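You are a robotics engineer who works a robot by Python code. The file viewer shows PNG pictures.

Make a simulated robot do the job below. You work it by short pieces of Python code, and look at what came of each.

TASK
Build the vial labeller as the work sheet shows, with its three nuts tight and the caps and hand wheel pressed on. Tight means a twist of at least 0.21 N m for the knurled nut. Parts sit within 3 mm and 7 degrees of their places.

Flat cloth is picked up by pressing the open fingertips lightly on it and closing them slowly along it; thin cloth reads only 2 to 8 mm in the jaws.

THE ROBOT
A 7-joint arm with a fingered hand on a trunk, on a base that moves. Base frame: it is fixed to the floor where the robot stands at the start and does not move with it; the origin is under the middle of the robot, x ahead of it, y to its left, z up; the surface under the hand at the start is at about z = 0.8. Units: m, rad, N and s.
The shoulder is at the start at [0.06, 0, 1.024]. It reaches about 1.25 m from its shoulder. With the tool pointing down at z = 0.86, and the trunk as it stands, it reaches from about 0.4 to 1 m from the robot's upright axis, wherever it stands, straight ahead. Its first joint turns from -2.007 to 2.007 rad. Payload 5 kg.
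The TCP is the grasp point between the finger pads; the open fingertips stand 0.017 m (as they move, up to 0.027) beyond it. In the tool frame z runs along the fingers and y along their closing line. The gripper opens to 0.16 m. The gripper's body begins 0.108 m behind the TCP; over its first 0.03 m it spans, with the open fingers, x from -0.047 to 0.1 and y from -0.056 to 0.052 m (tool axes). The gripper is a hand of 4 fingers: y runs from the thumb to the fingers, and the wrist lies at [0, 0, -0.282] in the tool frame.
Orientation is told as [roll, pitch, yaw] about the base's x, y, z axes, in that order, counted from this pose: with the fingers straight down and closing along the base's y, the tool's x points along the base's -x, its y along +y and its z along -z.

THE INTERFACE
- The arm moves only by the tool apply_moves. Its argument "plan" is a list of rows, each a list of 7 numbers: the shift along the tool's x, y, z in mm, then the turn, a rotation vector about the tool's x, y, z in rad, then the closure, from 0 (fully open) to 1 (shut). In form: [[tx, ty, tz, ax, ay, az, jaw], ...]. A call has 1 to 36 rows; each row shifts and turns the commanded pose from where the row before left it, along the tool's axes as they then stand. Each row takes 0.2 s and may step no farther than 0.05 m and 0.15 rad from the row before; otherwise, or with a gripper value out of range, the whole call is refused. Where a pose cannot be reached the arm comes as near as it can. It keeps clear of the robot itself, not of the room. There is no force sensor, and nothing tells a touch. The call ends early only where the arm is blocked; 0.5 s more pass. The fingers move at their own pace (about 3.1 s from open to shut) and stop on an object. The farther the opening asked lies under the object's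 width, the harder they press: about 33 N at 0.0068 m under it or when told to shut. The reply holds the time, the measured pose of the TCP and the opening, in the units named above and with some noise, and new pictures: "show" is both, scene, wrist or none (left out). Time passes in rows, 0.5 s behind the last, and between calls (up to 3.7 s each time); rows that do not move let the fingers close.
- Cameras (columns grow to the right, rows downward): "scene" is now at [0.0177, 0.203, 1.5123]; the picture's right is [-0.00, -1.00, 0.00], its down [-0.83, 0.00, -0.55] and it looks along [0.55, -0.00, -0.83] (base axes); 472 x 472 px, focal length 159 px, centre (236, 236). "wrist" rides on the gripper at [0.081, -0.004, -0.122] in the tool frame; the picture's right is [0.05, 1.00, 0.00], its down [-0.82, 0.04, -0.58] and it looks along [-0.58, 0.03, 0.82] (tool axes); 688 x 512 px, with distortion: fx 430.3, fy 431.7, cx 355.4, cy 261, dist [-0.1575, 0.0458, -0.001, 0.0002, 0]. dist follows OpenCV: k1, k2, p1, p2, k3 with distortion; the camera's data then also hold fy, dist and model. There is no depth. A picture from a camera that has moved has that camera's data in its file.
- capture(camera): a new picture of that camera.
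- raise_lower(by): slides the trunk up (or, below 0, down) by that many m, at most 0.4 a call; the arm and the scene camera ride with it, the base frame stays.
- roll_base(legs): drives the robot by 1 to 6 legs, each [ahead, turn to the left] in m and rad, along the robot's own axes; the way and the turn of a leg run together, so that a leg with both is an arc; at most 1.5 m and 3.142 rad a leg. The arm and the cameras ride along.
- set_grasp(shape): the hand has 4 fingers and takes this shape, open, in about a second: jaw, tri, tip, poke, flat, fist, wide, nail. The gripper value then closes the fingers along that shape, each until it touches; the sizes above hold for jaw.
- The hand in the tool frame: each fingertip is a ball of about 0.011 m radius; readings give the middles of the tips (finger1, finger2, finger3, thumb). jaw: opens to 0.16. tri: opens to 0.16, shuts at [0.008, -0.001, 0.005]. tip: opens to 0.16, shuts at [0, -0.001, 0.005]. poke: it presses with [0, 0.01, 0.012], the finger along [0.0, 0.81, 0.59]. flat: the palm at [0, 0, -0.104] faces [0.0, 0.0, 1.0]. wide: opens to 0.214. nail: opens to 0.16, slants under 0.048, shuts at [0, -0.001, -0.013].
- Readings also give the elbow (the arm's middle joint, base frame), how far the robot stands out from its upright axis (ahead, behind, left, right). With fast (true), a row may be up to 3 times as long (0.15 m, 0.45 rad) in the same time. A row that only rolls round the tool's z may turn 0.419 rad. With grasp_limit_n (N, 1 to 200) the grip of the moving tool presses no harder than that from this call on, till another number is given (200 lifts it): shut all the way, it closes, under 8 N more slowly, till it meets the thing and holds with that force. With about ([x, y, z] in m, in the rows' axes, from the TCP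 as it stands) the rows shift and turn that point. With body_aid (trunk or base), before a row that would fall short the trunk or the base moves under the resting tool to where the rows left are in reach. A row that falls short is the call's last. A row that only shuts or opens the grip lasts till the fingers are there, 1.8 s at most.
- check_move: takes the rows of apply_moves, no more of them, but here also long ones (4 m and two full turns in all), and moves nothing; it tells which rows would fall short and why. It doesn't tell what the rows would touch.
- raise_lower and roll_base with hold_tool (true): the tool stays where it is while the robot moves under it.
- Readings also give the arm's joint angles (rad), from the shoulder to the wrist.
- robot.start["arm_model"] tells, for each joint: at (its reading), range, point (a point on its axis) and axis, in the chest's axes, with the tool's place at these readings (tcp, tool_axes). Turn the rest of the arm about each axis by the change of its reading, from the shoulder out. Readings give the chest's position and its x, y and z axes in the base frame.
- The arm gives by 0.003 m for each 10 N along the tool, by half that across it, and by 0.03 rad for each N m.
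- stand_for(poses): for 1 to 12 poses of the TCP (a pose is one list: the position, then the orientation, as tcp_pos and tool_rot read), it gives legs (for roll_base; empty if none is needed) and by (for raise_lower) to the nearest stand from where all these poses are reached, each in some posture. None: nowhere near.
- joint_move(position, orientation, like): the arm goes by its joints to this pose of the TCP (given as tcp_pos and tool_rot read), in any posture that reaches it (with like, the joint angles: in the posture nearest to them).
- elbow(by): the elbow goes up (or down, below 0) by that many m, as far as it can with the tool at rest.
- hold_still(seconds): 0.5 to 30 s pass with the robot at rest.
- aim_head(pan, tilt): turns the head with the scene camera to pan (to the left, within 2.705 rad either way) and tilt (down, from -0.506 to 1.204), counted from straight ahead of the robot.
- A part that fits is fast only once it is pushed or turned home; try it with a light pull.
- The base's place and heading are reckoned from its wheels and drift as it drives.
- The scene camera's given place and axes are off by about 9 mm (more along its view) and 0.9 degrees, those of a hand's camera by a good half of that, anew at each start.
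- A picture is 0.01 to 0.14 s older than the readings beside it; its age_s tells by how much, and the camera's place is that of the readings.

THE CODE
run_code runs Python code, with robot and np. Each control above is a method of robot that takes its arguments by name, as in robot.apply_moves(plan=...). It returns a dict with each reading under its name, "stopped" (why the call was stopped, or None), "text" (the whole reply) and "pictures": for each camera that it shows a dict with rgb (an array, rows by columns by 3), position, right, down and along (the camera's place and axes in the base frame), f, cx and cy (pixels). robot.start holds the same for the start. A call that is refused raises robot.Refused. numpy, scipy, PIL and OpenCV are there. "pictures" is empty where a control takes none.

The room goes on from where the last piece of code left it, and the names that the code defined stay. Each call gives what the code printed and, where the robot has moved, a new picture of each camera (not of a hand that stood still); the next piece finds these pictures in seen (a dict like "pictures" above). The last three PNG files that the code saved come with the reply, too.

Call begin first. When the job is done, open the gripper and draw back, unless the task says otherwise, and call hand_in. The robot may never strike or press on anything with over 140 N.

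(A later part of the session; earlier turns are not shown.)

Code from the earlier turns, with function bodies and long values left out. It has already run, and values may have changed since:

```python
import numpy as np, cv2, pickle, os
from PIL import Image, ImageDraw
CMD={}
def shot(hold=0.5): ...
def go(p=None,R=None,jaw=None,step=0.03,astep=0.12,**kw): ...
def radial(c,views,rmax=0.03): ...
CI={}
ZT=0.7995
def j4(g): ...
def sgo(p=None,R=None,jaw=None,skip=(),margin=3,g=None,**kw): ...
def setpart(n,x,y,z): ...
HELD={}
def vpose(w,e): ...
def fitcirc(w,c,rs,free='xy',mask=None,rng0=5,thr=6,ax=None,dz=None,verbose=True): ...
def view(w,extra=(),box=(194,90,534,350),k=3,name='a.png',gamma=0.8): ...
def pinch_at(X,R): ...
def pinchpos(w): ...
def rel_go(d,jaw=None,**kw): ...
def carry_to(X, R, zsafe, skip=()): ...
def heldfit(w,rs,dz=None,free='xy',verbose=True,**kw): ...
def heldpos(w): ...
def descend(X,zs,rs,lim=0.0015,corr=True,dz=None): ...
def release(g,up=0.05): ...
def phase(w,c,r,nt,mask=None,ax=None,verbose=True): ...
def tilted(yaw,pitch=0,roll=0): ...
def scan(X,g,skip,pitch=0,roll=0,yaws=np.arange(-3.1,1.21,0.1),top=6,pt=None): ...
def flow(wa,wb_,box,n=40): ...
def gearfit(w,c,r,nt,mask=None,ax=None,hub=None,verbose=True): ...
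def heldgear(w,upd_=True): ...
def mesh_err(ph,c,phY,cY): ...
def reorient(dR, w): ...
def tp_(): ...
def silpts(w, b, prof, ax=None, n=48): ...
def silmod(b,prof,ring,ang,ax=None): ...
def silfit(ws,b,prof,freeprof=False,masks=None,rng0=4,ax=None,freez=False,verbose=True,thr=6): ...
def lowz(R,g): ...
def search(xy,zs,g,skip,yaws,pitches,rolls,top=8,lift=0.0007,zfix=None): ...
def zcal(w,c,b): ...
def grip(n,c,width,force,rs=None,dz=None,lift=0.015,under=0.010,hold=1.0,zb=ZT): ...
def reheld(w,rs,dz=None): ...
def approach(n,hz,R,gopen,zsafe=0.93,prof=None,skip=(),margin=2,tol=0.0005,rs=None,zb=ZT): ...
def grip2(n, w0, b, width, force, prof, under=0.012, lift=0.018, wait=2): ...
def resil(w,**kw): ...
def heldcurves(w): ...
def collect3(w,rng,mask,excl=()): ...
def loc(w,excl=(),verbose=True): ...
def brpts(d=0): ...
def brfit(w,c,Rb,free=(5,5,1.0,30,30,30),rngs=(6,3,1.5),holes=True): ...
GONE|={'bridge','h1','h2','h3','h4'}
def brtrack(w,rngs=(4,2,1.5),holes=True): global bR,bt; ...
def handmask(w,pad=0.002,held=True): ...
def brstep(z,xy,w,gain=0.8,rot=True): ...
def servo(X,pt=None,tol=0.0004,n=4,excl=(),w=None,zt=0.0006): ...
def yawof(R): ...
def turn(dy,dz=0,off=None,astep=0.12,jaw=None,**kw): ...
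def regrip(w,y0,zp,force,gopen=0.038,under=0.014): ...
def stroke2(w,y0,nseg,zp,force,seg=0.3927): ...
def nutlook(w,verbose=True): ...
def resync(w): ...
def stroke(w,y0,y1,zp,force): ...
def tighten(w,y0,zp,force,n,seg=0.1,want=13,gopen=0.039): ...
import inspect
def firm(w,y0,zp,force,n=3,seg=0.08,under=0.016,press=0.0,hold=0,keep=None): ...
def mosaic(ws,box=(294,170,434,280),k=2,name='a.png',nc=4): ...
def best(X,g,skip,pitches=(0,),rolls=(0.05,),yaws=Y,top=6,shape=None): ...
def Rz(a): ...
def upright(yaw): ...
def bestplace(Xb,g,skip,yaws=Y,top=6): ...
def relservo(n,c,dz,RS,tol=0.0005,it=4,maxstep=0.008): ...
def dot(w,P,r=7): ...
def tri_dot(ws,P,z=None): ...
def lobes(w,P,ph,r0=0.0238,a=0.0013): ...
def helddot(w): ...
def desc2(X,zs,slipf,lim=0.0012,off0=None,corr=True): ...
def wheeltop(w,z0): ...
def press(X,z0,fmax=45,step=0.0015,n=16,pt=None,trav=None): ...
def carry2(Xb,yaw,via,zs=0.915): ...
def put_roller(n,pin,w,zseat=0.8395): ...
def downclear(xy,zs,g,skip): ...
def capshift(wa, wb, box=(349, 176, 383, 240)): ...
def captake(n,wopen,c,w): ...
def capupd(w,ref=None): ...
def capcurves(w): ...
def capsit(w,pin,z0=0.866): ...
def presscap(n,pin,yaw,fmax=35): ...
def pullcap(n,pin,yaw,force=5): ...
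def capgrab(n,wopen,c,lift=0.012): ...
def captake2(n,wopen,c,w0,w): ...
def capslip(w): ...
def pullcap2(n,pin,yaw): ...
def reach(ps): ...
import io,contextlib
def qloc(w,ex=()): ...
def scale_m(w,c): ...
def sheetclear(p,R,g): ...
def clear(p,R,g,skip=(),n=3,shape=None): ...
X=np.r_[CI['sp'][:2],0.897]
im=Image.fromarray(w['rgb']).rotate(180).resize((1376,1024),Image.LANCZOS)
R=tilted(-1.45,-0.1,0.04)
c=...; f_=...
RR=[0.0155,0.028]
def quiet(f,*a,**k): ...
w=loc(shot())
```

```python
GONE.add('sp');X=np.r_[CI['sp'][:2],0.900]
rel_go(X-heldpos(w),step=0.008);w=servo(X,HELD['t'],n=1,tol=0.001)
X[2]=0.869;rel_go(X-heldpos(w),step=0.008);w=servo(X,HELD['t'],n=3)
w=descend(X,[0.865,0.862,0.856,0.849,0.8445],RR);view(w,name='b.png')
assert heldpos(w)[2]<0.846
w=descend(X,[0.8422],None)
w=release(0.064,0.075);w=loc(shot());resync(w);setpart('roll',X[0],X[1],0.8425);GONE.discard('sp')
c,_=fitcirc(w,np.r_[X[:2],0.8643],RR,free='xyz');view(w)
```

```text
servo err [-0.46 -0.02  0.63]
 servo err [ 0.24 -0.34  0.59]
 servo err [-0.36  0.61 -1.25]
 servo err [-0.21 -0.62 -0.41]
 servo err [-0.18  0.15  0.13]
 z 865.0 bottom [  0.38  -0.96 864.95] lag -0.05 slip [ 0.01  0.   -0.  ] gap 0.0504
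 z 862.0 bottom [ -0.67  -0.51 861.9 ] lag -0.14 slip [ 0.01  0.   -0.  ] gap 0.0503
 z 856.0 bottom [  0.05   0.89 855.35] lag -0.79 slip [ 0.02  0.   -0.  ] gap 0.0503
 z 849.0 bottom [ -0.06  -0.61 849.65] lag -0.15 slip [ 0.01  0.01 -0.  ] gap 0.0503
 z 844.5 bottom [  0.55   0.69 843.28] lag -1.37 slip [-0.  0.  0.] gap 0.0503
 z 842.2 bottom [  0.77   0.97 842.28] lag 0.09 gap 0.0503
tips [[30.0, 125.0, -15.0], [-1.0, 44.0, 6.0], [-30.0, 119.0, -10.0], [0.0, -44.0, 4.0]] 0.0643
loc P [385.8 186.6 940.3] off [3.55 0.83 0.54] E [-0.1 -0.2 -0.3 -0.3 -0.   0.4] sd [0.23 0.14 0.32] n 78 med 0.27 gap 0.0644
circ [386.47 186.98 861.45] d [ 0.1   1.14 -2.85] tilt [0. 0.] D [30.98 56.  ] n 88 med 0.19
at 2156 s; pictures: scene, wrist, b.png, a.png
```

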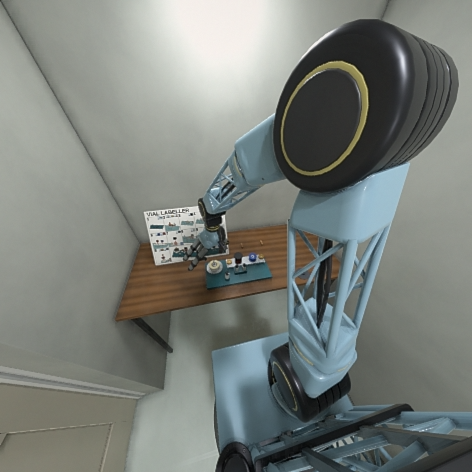

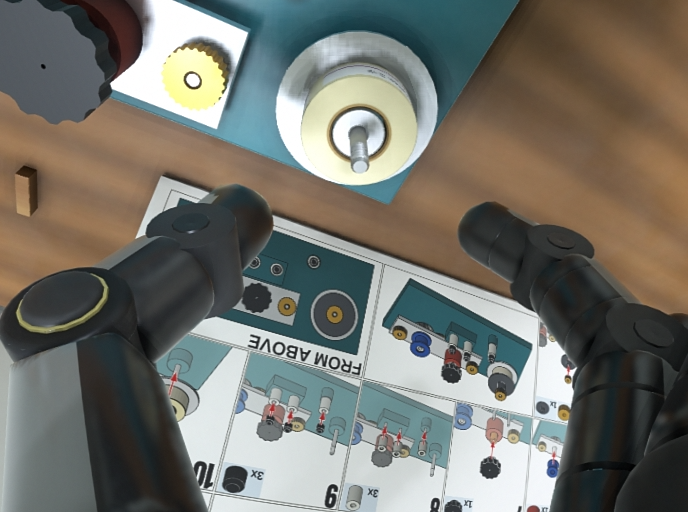

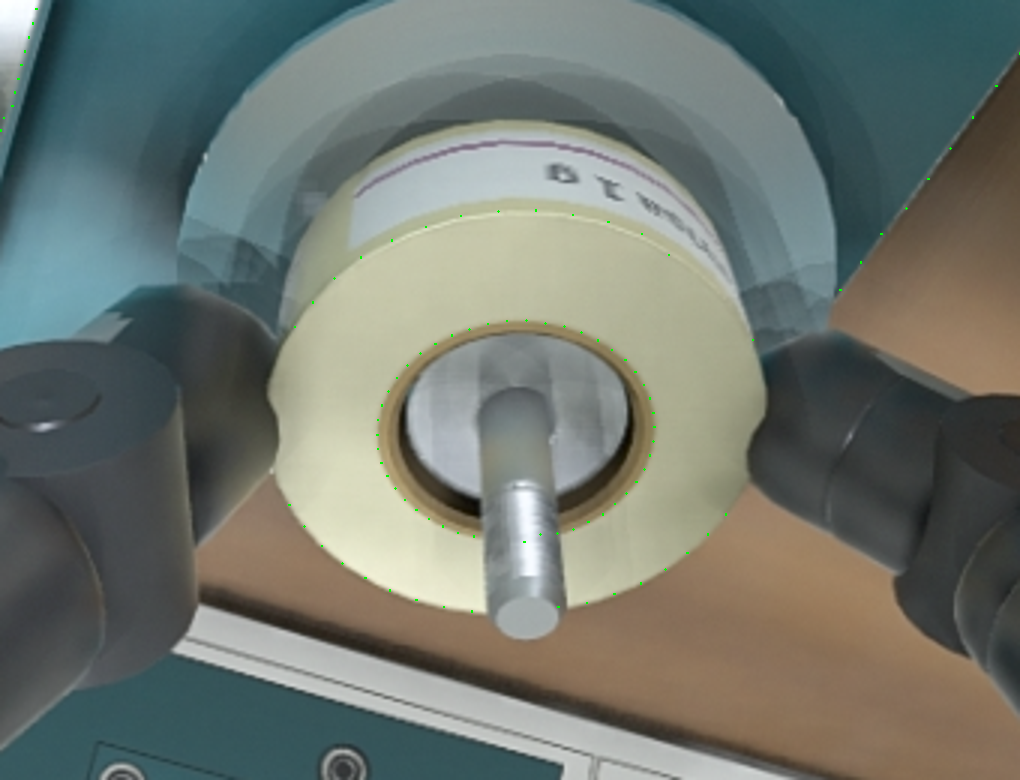

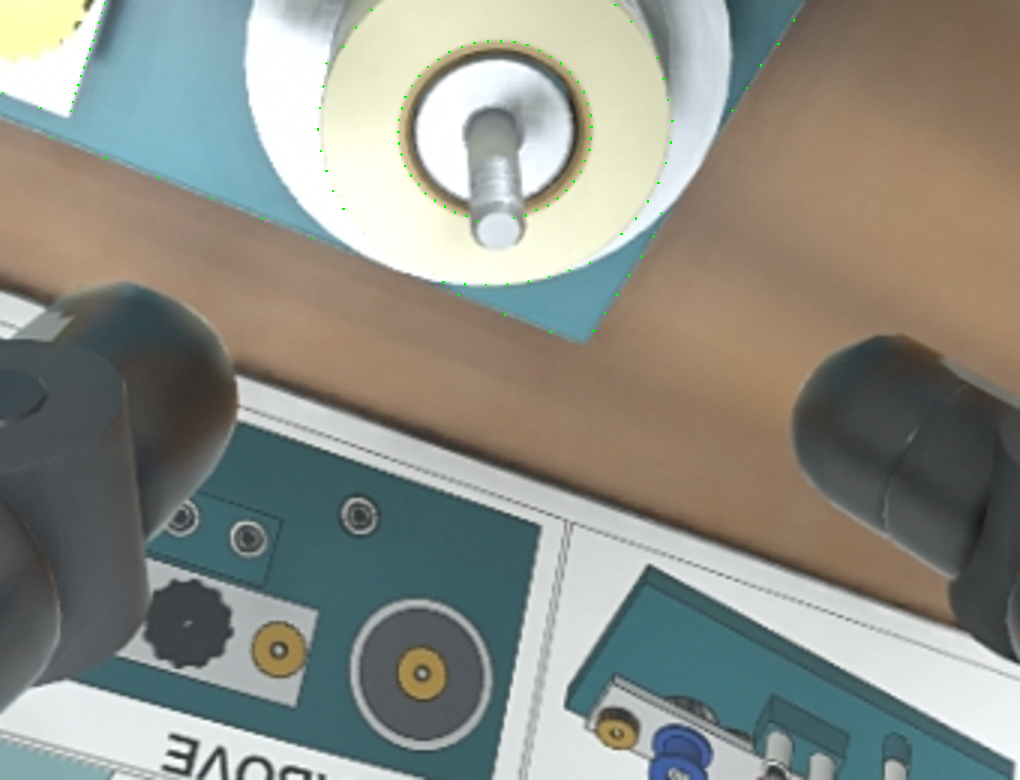

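```python
setpart('d1',X[0],X[1],0.8365);setpart('roll',X[0],X[1],0.8395)
R=tilted(-1.9,0,0.0)
sgo([0.38,0.0,0.96],tilted(-0.7,0,0.0),jaw=j4(0.031),astep=0.1)
GONE.add('d2f')
w,c=quiet(approach,'d2',0.8178,R,0.031,zsafe=0.93)
print(radial(c,[w],0.015));view(w)
```

```text
loc P [ 272.9 -276.2  841.4] off [-0.95 -0.85 -0.09] E [0. 0. 0. 0. 0. 0.] sd [0.5 0.5 0.5] n 1 med 0.0 gap 0.0307
circ [ 272.71 -275.24  816.36] d [-0.55 -0.08  0.  ] tilt [-0. -0.] D [ 9.11 21.33] n 90 med 0.22
circ [ 272.81 -276.34  816.36] d [ 0.1  -1.09  0.  ] tilt [-0.  0.] D [ 9.12 21.6 ] n 95 med 0.15
 err [-0.59 -0.58 -3.07] off [-0.3 -1.4  1. ] sd [0.5 0.5 0.5]
circ [ 273.   -276.19  816.36] d [0.19 0.15 0.  ] tilt [-0.  0.] D [ 9.11 21.6 ] n 92 med 0.14
 err [-0.44  0.37 -0.09] off [ 0.2 -1.7  1.1] sd [0.5 0.5 0.5]
circ [ 273.02 -275.57  816.36] d [0.03 0.62 0.  ] tilt [-0.  0.] D [ 9.14 21.56] n 91 med 0.17
 err [ 0.46 -0.01 -0.27] off [-0.3 -1.   1.3] sd [0.5 0.5 0.5]
(1, [(np.float64(9.0), 43), (np.float64(22.0), 21)])
at 2167 s; pictures: scene, wrist, a.png
```

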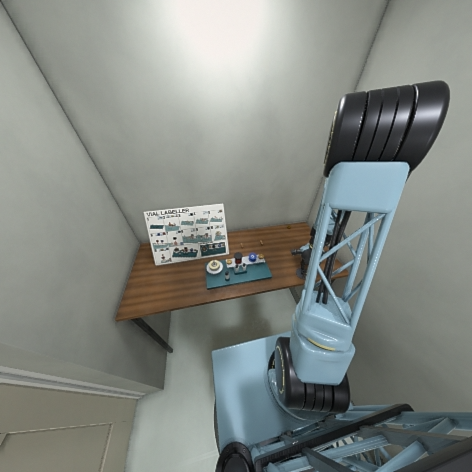

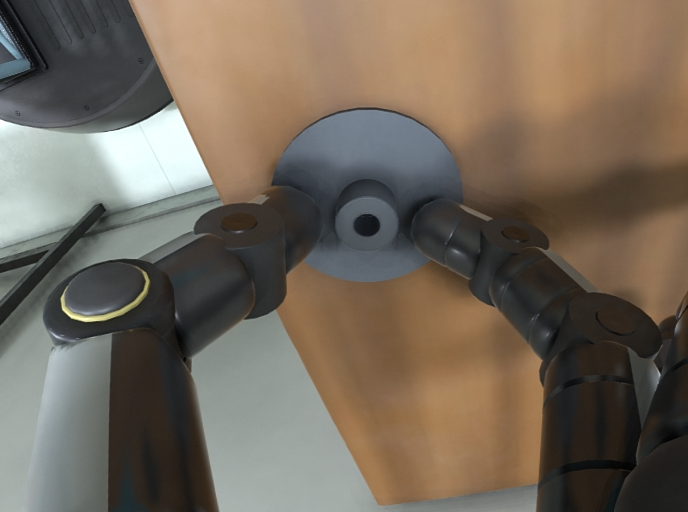

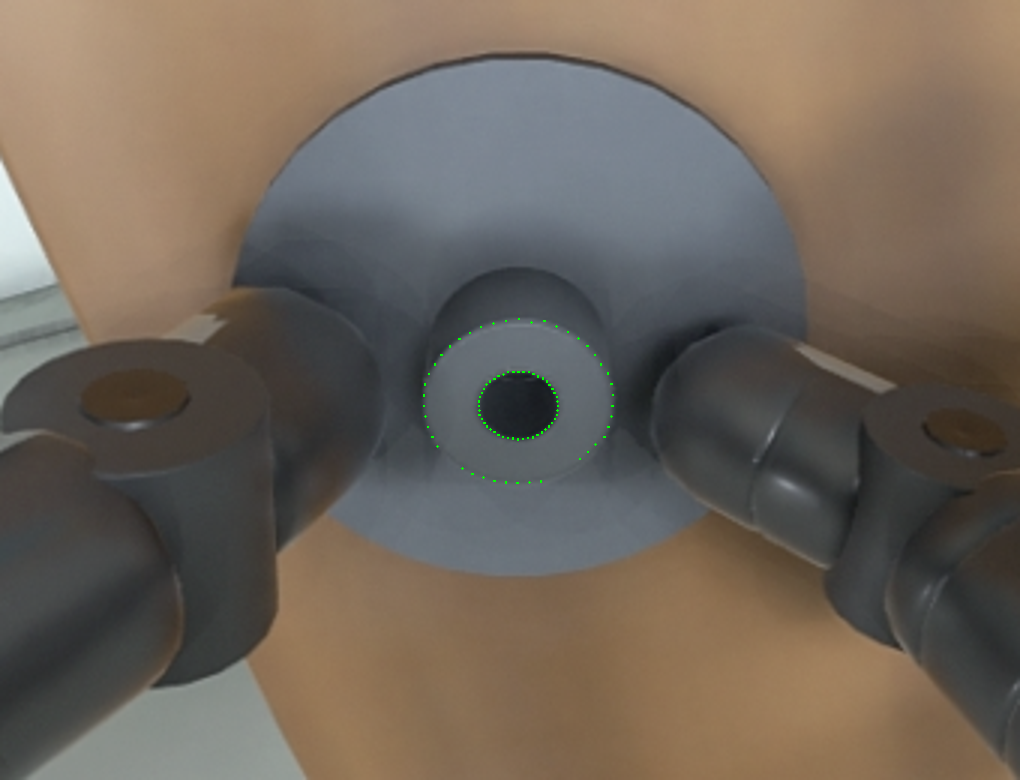

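```python
pf2=[(0.036,0),(0.036,0.003)]
b=silfit([w],[c[0],c[1],ZT],pf2,freez=True)[0];print('pinch over bottom',((pinchpos(w)-b)*1000).round(2))
dz=0.0176-(pinchpos(w)-b)[2]
if dz<-0.0004:
    rel_go([0,0,max(dz,-0.0015)]);w=qloc(shot(),('d2',));b=silfit([w],b,pf2,freez=True)[0];print('pinch over bottom',((pinchpos(w)-b)*1000).round(2))
R2_=[0.00455,0.0108]
c,_=fitcirc(w,b+[0,0,0.017],R2_)
w=quiet(grip,'d2',c,0.022,9,rs=R2_,under=0.014,hold=0.8,lift=0.015,zb=b[2])
print(w['gap'])
```

```text
sil [ 272.94 -276.45  798.38] d [-0.09 -0.88 -1.12]  n 32 med 0.23
pinch over bottom [-0.38  0.89 19.69]
sil [ 272.61 -276.53  798.14] d [-0.33 -0.08 -0.24]  n 34 med 0.26
pinch over bottom [-0.36  0.8  18.33]
circ [ 272.59 -276.19  815.14] d [-0.02  0.34  0.  ] tilt [-0.  0.] D [ 9.17 21.96] n 91 med 0.12
loc P [ 272.7 -276.3  820.5] off [-0.74 -1.57  0.25] E [0. 0. 0. 0. 0. 0.] sd [0.5 0.5 0.5] n 1 med 0.0 gap 0.0207
tips [[30.4, 104.3, 0.0], [0.3, 19.4, 5.8], [-29.7, 106.0, 0.4], [0.1, -21.2, 2.9]]
circ [ 272.85 -276.63  815.14] d [ 0.26 -0.44  0.  ] tilt [-0.  0.] D [ 9.17 21.78] n 77 med 0.18
held bottom in tool [-0.2   0.42 22.34]
loc P [ 273.6 -275.7  835.4] off [ 0.15 -0.97  0.22] E [0. 0. 0. 0. 0. 0.] sd [0.5 0.5 0.5] n 1 med 0.0 gap 0.0207
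circ [ 273.73 -276.03  830.11] d [-0.02  0.01  0.  ] tilt [-0.  0.] D [ 9.18 21.78] n 77 med 0.17
0.0207
at 2171 s; pictures: scene, wrist, a.png
```

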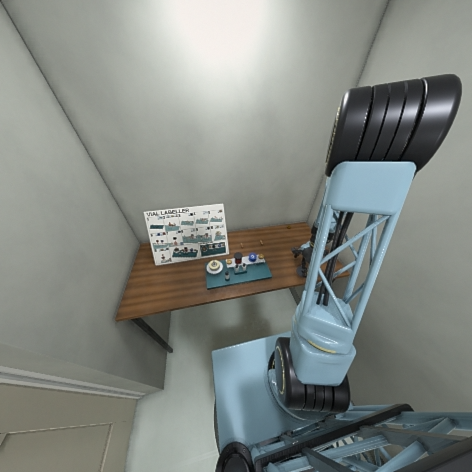

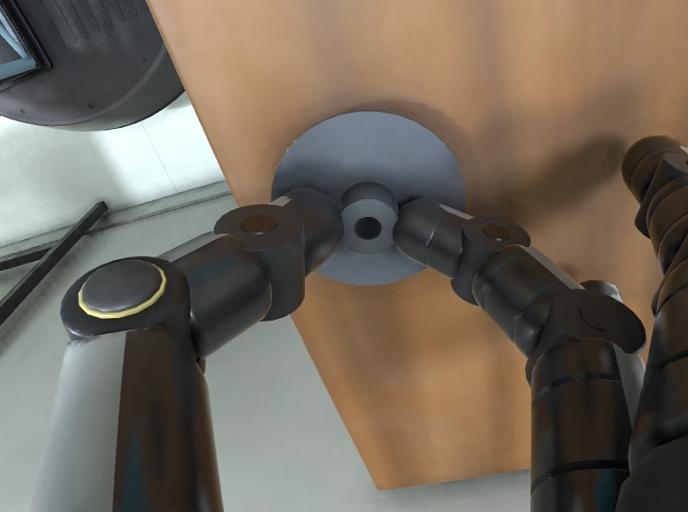

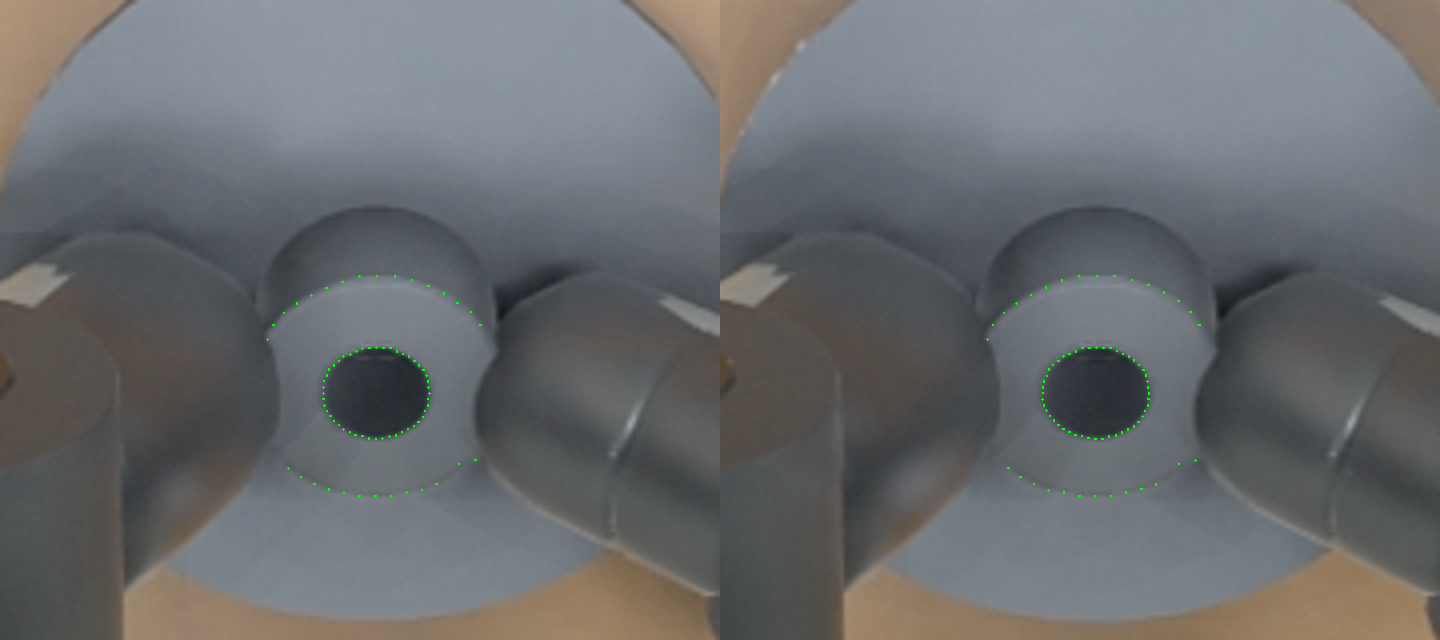

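```python
b=silfit([w],heldpos(w),pf2,freez=True)[0];t1=w['Rt'].T@(b-w['P']);print((t1*1000).round(2),(HELD['t']*1000).round(2))
resync(w)
carry2([*CI['sp'][:2],0.925],0.3,[0.37,-0.05],zs=0.925)
w=loc(shot());print(w['roff'],w['q'],w['gap']);heldfit(w,R2_)
b=silfit([w],heldpos(w),pf2,freez=True)[0];t2=w['Rt'].T@(b-w['P']);print((t2*1000).round(2));view(w)
```

```text
sil [ 273.91 -276.57  812.94] d [ 0.14 -0.51 -0.16]  n 32 med 0.26
[-0.64  0.72 22.5 ] [-0.2   0.42 22.34]
loc P [388.3 186.  948.4] off [2.04 0.43 1.01] E [ 0.2 -0.2 -0.2 -0.3 -0.1  0.6] sd [0.22 0.16 0.37] n 87 med 0.39 gap 0.0206
[ 0.0012 -0.0029 -0.0067] [-0.267  0.234  0.101  2.054 -0.042  0.852 -1.464] 0.0206
circ [388.48 186.32 943.01] d [0.05 0.04 0.  ] tilt [-0.  0.] D [ 9.17 21.6 ] n 77 med 0.19
sil [388.   186.19 926.96] d [-0.47 -0.11  0.95]  n 33 med 0.14
[ 0.27  0.45 21.39]
at 2181 s; pictures: scene, wrist, a.png
```

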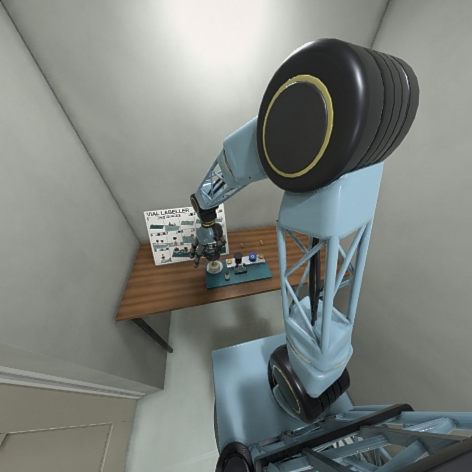

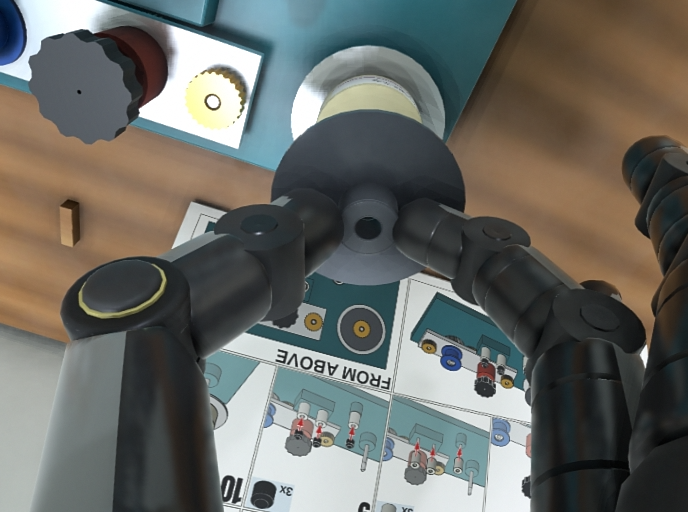

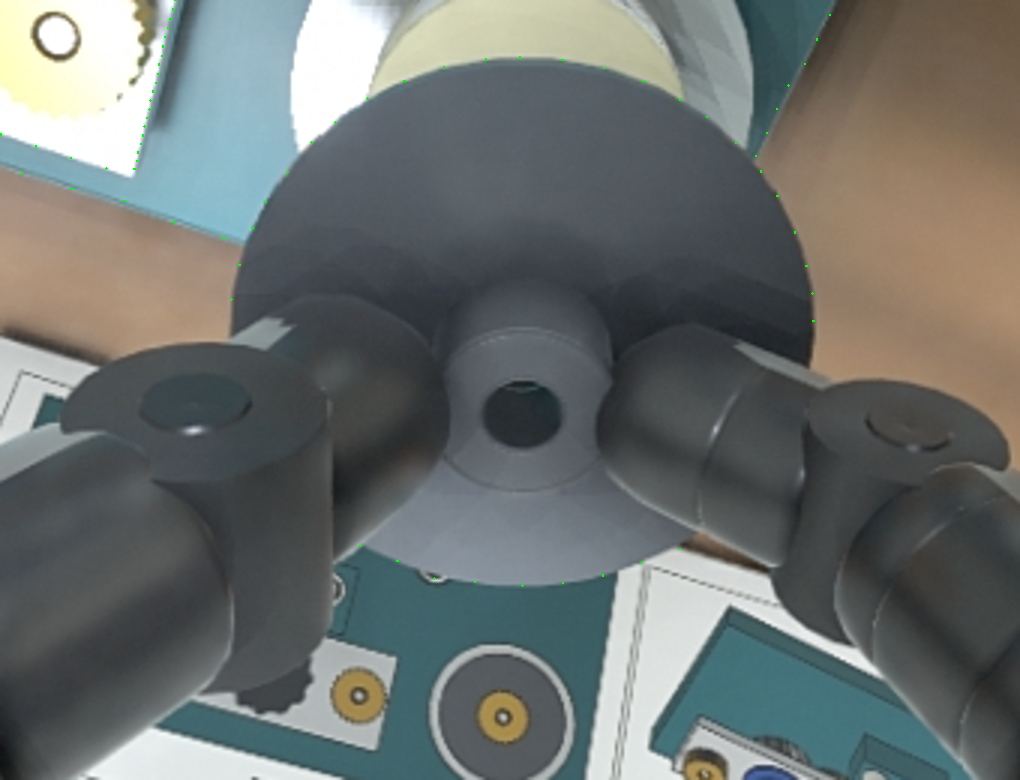

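```python
HELD['t']=(HELD['t']+t2)/2;GONE.add('sp')
X=np.r_[CI['sp'][:2],0.897]
rel_go(X-heldpos(w),step=0.008)
w=servo(X,HELD['t'],n=3)
w=descend(X,[0.8935,0.891,0.887,0.882,0.876,0.870,0.8655],R2_);view(w)
```

```text
servo err [0.39 0.49 0.41]
 servo err [-0.3  -0.47  1.52]
 servo err [ 0.15 -0.55 -0.92]
 servo err [-0.02  0.5   0.27]
 z 893.5 bottom [  0.54  -0.32 892.82] lag -0.68 slip [-0.02  0.03 -0.  ] gap 0.0206
 z 891.0 bottom [ -0.84   0.42 892.11] lag 0.43 slip [-0.02 -0.06  0.  ] gap 0.0206
 z 887.0 bottom [ -0.24   0.38 887.03] lag 0.46 slip [-0.11 -0.02  0.  ] gap 0.0206
 z 882.0 bottom [ -0.1    0.08 882.42] lag 0.88 slip [ 0.  0. -0.] gap 0.0206
 z 876.0 bottom [  0.5   -0.41 874.65] lag -0.47 slip [ 0.29 -0.52  0.  ] gap 0.0206
 z 870.0 bottom [  0.28   0.08 870.47] lag 0.01 slip [ 0.17 -0.24  0.  ] gap 0.0206
 z 865.5 bottom [ -0.02  -0.25 864.93] lag -0.56 slip [-0.16  0.13 -0.  ] gap 0.0206
at 2196 s; pictures: scene, wrist, a.png
```

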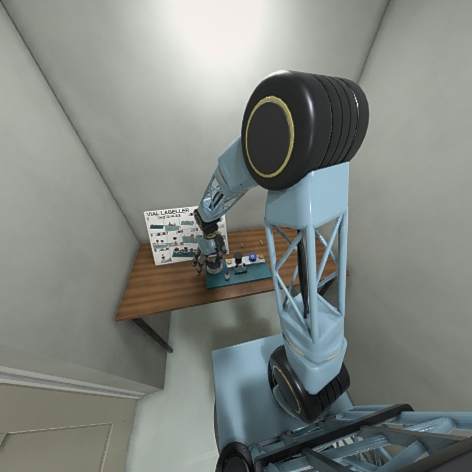

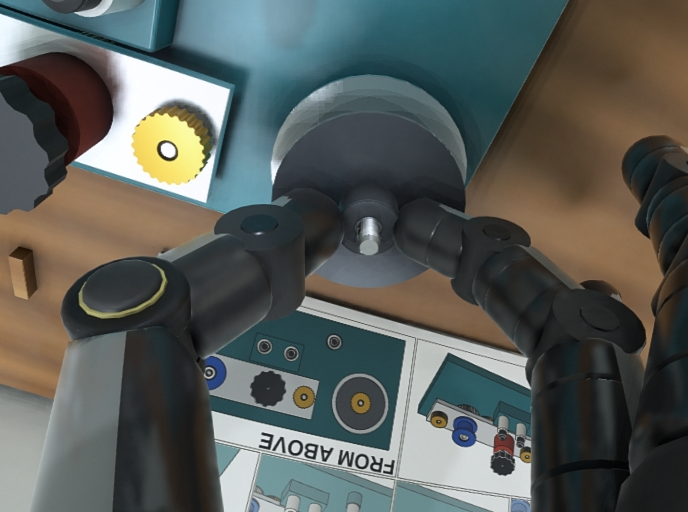

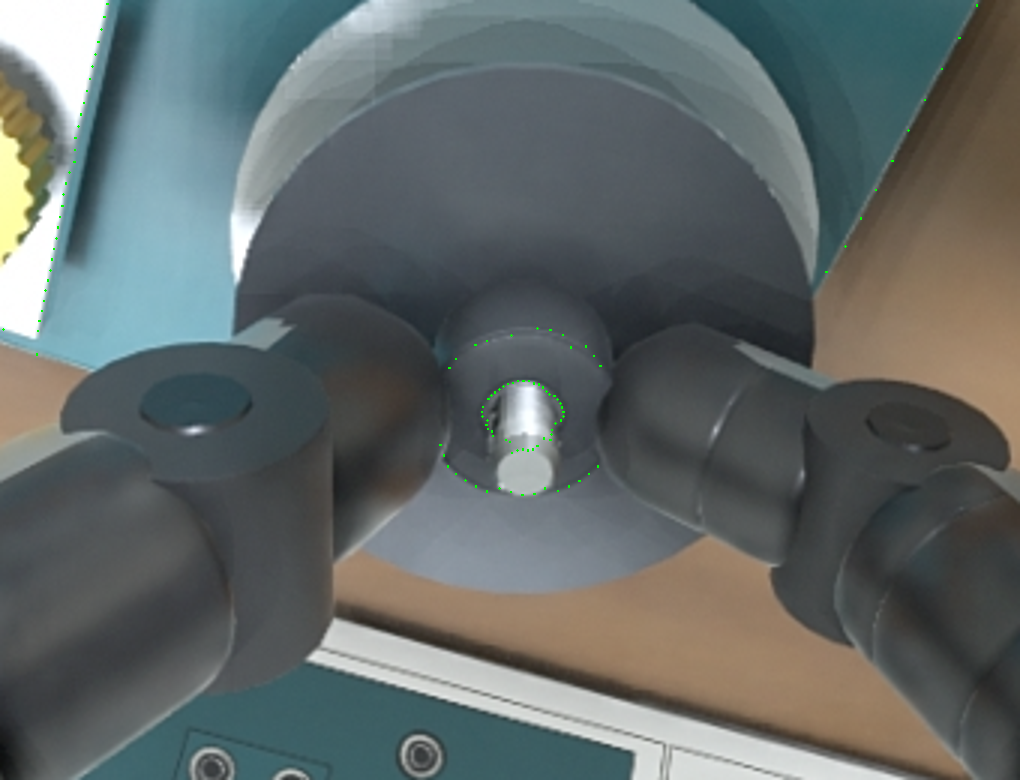

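```python
w=descend(X,[0.8622],None)
w=release(0.034,0.06);w=loc(shot());resync(w);GONE.discard('sp');setpart('d2',X[0],X[1],0.8625)
bs=silfit([w],np.r_[X[:2],0.8625],pf2)[0];print('disc bottom',zcal(w,bs,np.r_[X[:2],0]));silfit([w],np.r_[X[:2],0.8625],pf2,freez=True);view(w)
o=best([*CI['nut1'][:2],0.8152],0.038,('nut1','table'),pitches=(0,-0.1,-0.2,-0.3),rolls=(0.02,),yaws=np.arange(-0.5,0.75,0.1),top=20)
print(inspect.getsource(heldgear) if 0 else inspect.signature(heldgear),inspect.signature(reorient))
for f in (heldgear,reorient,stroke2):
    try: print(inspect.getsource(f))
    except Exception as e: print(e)
```

```text
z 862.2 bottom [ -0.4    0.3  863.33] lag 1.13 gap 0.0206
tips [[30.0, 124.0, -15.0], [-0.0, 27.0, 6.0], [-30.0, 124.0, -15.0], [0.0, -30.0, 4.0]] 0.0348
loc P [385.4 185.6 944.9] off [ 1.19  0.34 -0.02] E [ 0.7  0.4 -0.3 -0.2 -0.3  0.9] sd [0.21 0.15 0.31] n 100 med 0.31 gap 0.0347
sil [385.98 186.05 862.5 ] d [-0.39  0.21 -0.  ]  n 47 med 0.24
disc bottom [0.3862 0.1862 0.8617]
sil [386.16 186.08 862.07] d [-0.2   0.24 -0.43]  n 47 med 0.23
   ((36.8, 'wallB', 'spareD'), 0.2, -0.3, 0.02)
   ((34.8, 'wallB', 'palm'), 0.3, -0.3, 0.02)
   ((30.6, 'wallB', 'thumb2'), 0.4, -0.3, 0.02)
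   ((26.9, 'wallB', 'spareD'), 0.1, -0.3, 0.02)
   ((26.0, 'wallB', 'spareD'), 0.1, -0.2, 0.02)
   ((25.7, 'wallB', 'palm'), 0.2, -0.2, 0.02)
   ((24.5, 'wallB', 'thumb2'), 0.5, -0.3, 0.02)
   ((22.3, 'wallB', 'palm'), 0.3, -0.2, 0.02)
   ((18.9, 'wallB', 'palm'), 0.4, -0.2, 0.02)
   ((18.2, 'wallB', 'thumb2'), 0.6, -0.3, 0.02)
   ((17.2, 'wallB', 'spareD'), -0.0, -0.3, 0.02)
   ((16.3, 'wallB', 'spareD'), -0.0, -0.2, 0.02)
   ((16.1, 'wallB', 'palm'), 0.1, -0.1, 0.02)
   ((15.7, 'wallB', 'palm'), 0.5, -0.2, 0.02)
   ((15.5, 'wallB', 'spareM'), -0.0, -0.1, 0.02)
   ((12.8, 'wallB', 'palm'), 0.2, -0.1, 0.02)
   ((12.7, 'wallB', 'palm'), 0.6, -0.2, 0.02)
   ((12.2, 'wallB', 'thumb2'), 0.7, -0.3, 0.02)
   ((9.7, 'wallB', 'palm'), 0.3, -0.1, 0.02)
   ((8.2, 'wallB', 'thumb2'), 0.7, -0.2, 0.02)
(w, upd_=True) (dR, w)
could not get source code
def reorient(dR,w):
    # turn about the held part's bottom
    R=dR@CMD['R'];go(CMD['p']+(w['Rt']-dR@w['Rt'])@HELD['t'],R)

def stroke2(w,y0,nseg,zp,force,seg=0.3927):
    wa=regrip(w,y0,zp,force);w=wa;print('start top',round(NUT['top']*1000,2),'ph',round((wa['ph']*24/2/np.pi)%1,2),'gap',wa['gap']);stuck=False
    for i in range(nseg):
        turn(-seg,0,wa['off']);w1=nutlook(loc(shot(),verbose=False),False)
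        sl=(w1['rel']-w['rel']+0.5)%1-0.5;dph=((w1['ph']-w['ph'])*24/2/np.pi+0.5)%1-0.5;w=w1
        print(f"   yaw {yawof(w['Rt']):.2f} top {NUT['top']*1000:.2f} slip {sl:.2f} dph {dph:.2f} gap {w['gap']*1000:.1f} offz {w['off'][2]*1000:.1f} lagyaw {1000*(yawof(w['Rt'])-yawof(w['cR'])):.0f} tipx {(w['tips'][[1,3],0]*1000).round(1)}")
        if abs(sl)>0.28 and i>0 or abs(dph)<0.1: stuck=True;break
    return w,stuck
at 2203 s; pictures: scene, wrist, a.png
```

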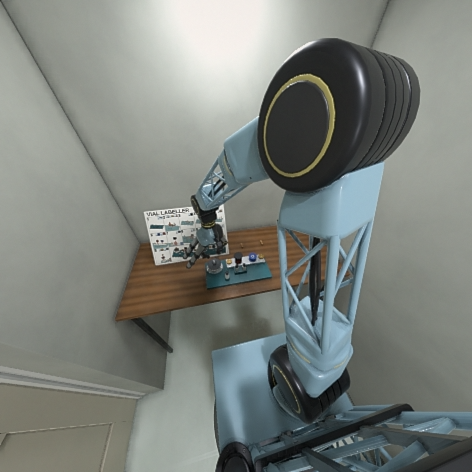

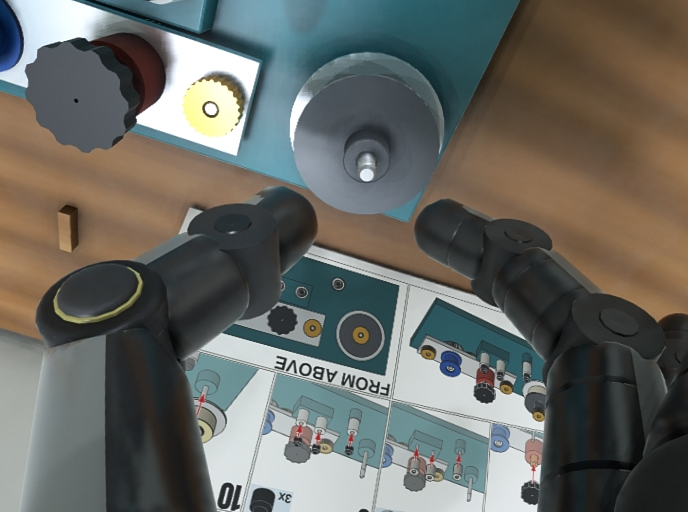

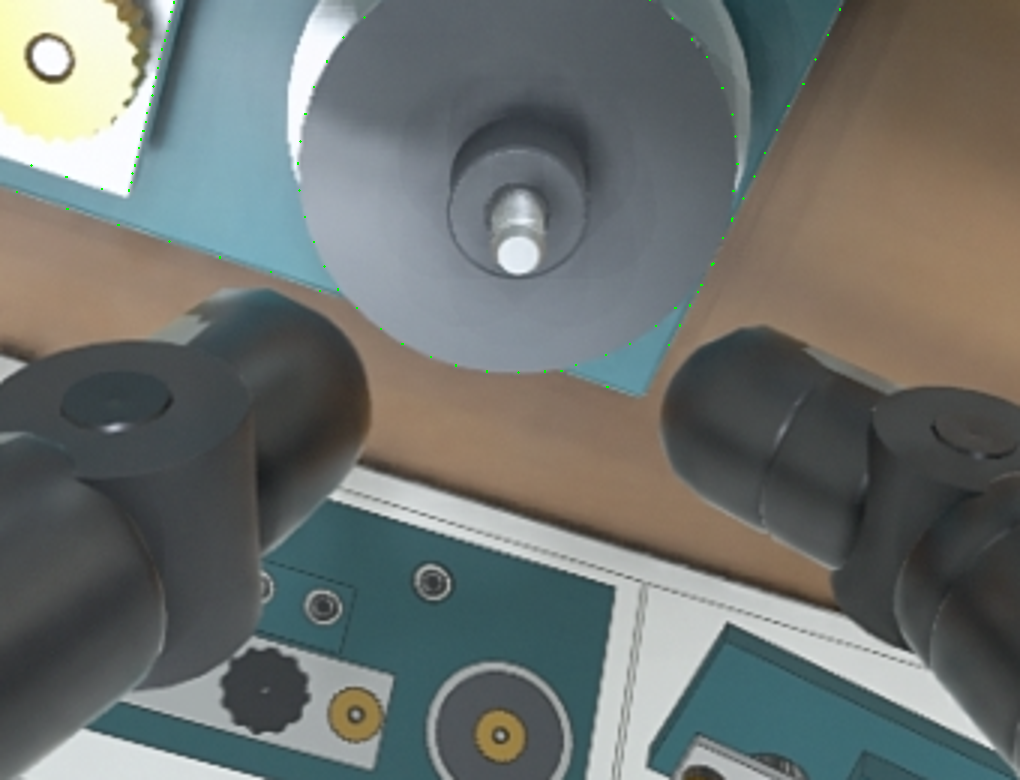

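```python
R=tilted(0.25,-0.2,0.02)
sgo([0.40,0.05,0.96],tilted(0.25,-0.1,0.02),jaw=j4(0.039),astep=0.1)
sgo(pinch_at([0.58,-0.33,0.93],R),R,astep=0.1)
CI['nut1'][2]=0.8146
hz=ZT+lowz(R,0.039)+0.0004;print(hz)
w,c=quiet(approach,'nut1',hz,R,0.039,zsafe=0.88,rs=[0.0043])
g,ph=gearfit(w,c,0.0146,24);print(radial(c,[w],0.018));view(w,box=(284,150,444,290),k=6)
```

```text
0.8149409262261047
loc P [ 650.5 -371.7  838.4] off [ 1.08  1.61 -1.03] E [0. 0. 0. 0. 0. 0.] sd [0.5 0.5 0.5] n 1 med 0.0 gap 0.0404
circ [ 649.09 -372.98  814.6 ] d [-1.46  0.59  0.  ] tilt [ 0. -0.] D [8.61] n 48 med 0.1
circ [ 650.39 -373.39  814.6 ] d [ 1.3  -0.41  0.  ] tilt [ 0. -0.] D [8.72] n 48 med 0.08
 err [ 0.62  0.15 -3.59] off [1.8 1.  0.6] sd [0.5 0.5 0.5]
circ [ 650.24 -373.38  814.6 ] d [-0.15  0.01  0.  ] tilt [ 0. -0.] D [8.64] n 48 med 0.08
 err [-0.06  0.47 -0.7 ] off [1.8 0.6 1.3] sd [0.5 0.5 0.5]
circ [ 649.91 -373.48  814.6 ] d [-0.33 -0.1   0.  ] tilt [ 0. -0.] D [8.67] n 48 med 0.07
 err [-0.04  0.13 -0.37] off [1.5 0.5 1.6] sd [0.5 0.5 0.5]
gear c [ 649.89 -373.48  814.6 ] d [-0.02 -0.01  0.  ] phase frac 0.149 n 24 rms 0.09
(1, [(np.float64(8.6), 36), (np.float64(29.2), 19)])
at 2214 s; pictures: scene, wrist, a.png
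```

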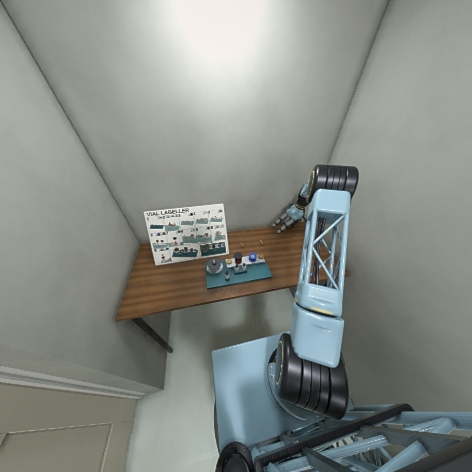

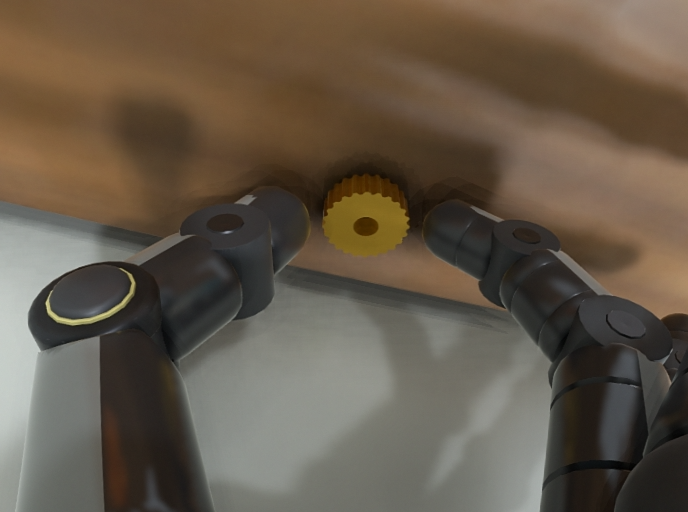

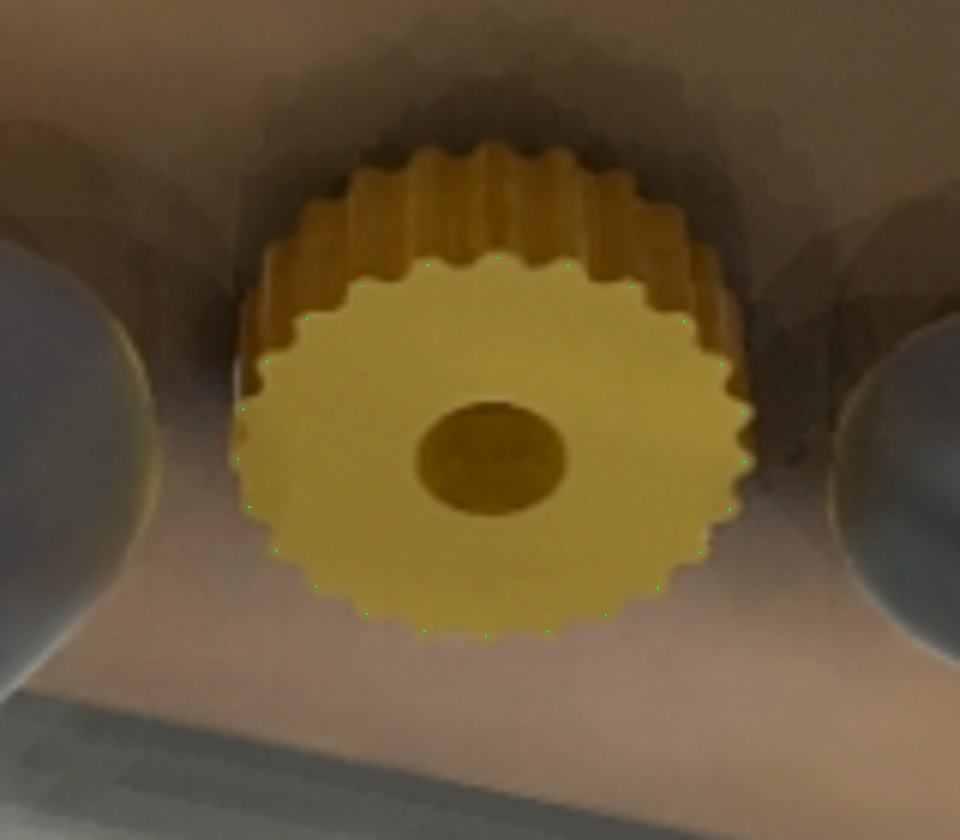

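```python
RN=[0.0043];wo=w;zo=pinchpos(w)[2]
w=quiet(grip,'nut1',c,0.030,9,rs=RN,under=0.014,hold=0.8,lift=0.018)
print(w['gap'],'pinch z open',zo,'closed',pinchpos(HELD['w0'])[2]);assert w['gap']>0.02
resync(w)
sgo(CMD['p']+[-0.04,0,0.07],step=0.015,skip=('table',))
carry2([*CI['sp'][:2],0.915],1.0,[0.42,-0.02],zs=0.925)
w=loc(shot());print(w['roff'],w['q'],w['gap']);reheld(w,RN)
cs,_=fitcirc(w,CI['sp'][:3],list(CI['sp'][3:]),rng0=3);view(w,name='b.png')
```

```text
loc P [ 649.2 -373.7  820. ] off [1.79 0.13 1.41] E [0. 0. 0. 0. 0. 0.] sd [0.5 0.5 0.5] n 1 med 0.0 gap 0.0262
tips [[30.1, 99.0, 2.7], [-0.2, 21.0, 6.5], [-30.1, 97.9, 4.4], [0.4, -25.0, 4.6]]
circ [ 650.04 -374.39  814.6 ] d [ 0.13 -0.91  0.  ] tilt [ 0. -0.] D [8.7] n 48 med 0.07
held bottom in tool [ 3.38 -1.19 20.21]
loc P [ 649.4 -372.1  835.3] off [ 2.    1.73 -1.31] E [0. 0. 0. 0. 0. 0.] sd [0.5 0.5 0.5] n 1 med 0.0 gap 0.0264
circ [ 649.72 -372.23  829.88] d [-0.52  0.54  0.  ] tilt [-0. -0.] D [8.65] n 48 med 0.08
0.0264 pinch z open 0.8153097942604817 closed 0.8150898562279959
loc P [385.4 185.7 935.4] off [ 0.13 -0.05 -0.14] E [ 0.6 -0.1 -0.3 -0.3 -0.5  0.3] sd [0.25 0.29 0.39] n 38 med 0.31 gap 0.0258
[ 0.0028  0.0015 -0.0035] [ 0.014  0.194  0.321  2.169  0.136  0.651 -2.367] 0.0258
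circ [385.85 185.38 929.95] d [-0.64 -0.43  0.  ] tilt [0. 0.] D [8.61] n 48 med 0.13
circ [386.71 185.84 893.67] d [ 0.34 -0.    0.  ] tilt [0. 0.] D [6.13] n 30 med 0.25
at 2228 s; pictures: scene, wrist, a.png, b.png
```

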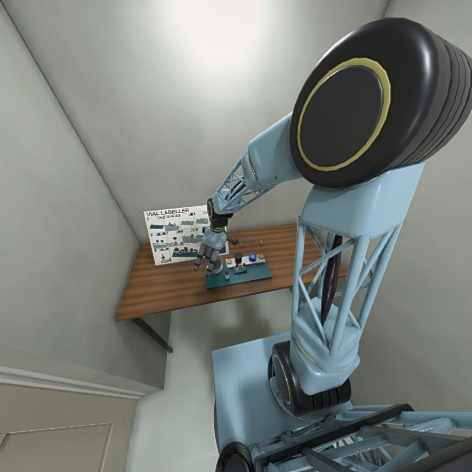

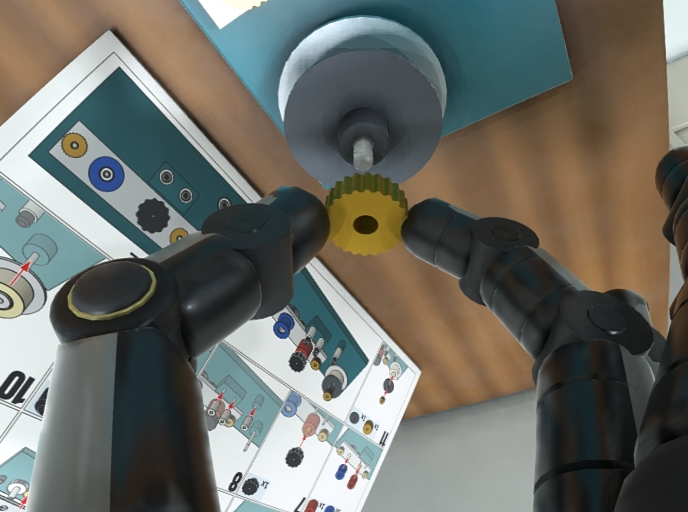

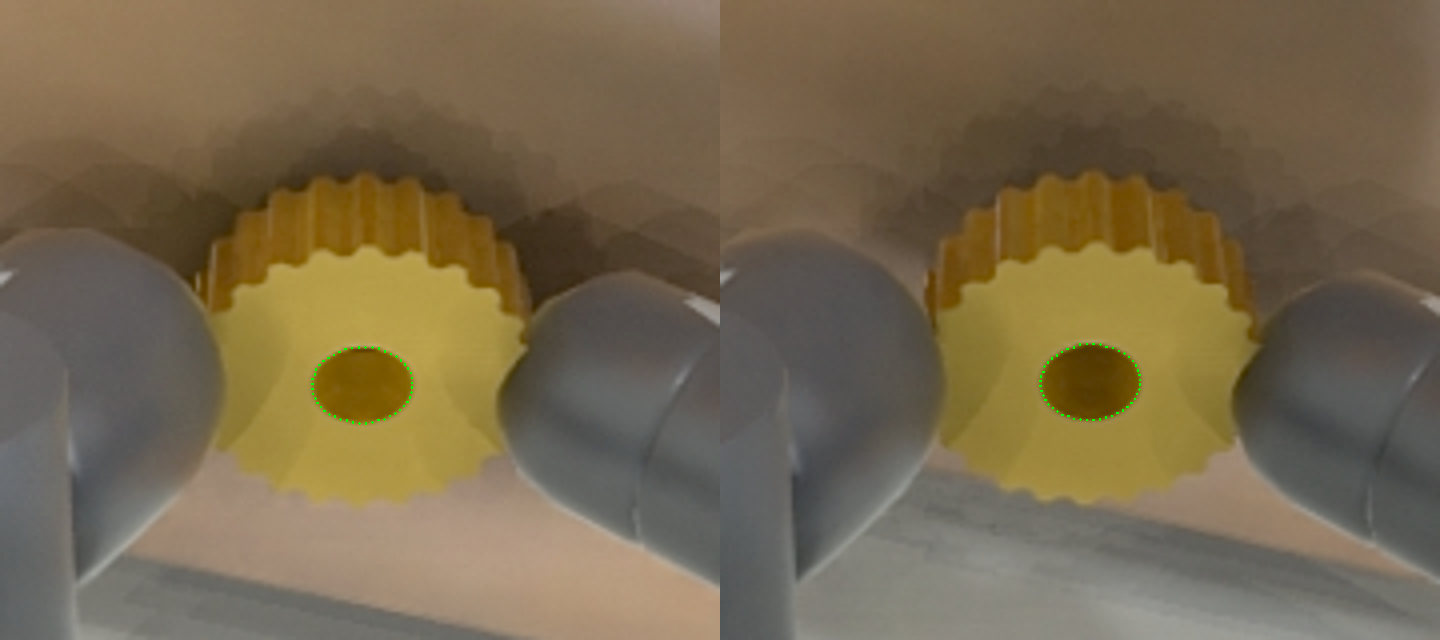

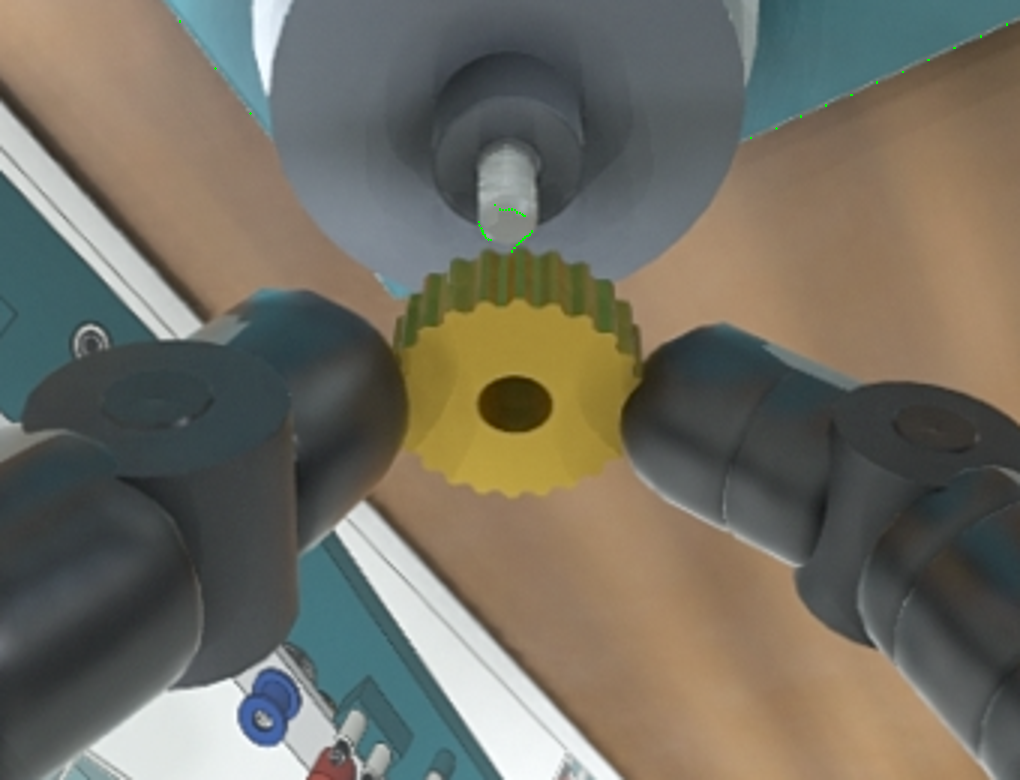

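```python
R=upright(0.35);go(np.r_[CI['sp'][:2],0.915]-R@HELD['t'],R,astep=0.08)
w=loc(shot(),('sp',));reheld(w,RN);cs,_=fitcirc(w,CI['sp'][:3],list(CI['sp'][3:]),rng0=3)
GONE.add('sp');X=np.r_[CI['sp'][:2],0.897]
rel_go(X-heldpos(w),step=0.006)
w=servo(X,HELD['t'],n=4,tol=0.00035)
w=descend(X,[0.8940,0.892,0.890,0.888,0.886,0.8845,0.883,0.8815],RN,lim=0.0014);view(w)
```

```text
loc P [386.1 186.3 936.1] off [-0.1  -0.06  0.58] E [ 0.2  0.6  0.1  0.2 -0.1  0.3] sd [0.27 0.15 0.33] n 61 med 0.32 gap 0.0261
circ [386.11 186.09 930.67] d [-0.18  0.28  0.  ] tilt [ 0. -0.] D [8.63] n 48 med 0.14
circ [386.12 185.92 893.67] d [-0.25  0.08 -0.  ] tilt [-0. -0.] D [6.04] n 45 med 0.15
 servo err [-0.   -0.2   0.23]
 z 894.0 bottom [  0.12   0.37 894.45] lag 0.45 slip [-0.   -0.02  0.  ] gap 0.0261
 z 892.0 bottom [  0.38  -0.21 890.94] lag -0.61 slip [ 0.08 -0.02 -0.02] gap 0.0261
 z 890.0 bottom [  0.47   0.03 890.65] lag 0.04 slip [ 0.07 -0.02 -0.02] gap 0.0261
 z 888.0 bottom [ -0.56  -0.6  887.29] lag -0.67 slip [ 0.05 -0.04 -0.01] gap 0.0261
 z 886.0 bottom [ -0.16   0.45 886.28] lag -0.39 slip [ 0.11 -0.17 -0.03] gap 0.0262
 z 884.5 bottom [ -0.43  -0.24 884.99] lag 0.1 slip [-0.01  0.34  0.01] gap 0.0264
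 z 883.0 bottom [  0.3   -0.25 883.42] lag 0.52 slip [-0.39  0.53  0.09] gap 0.0244
 z 881.5 bottom [  0.35  -0.24 882.79] lag 1.81 slip [-0.91  0.56  0.2 ] gap 0.0243
RESISTANCE
at 2243 s; pictures: scene, wrist, a.png
```

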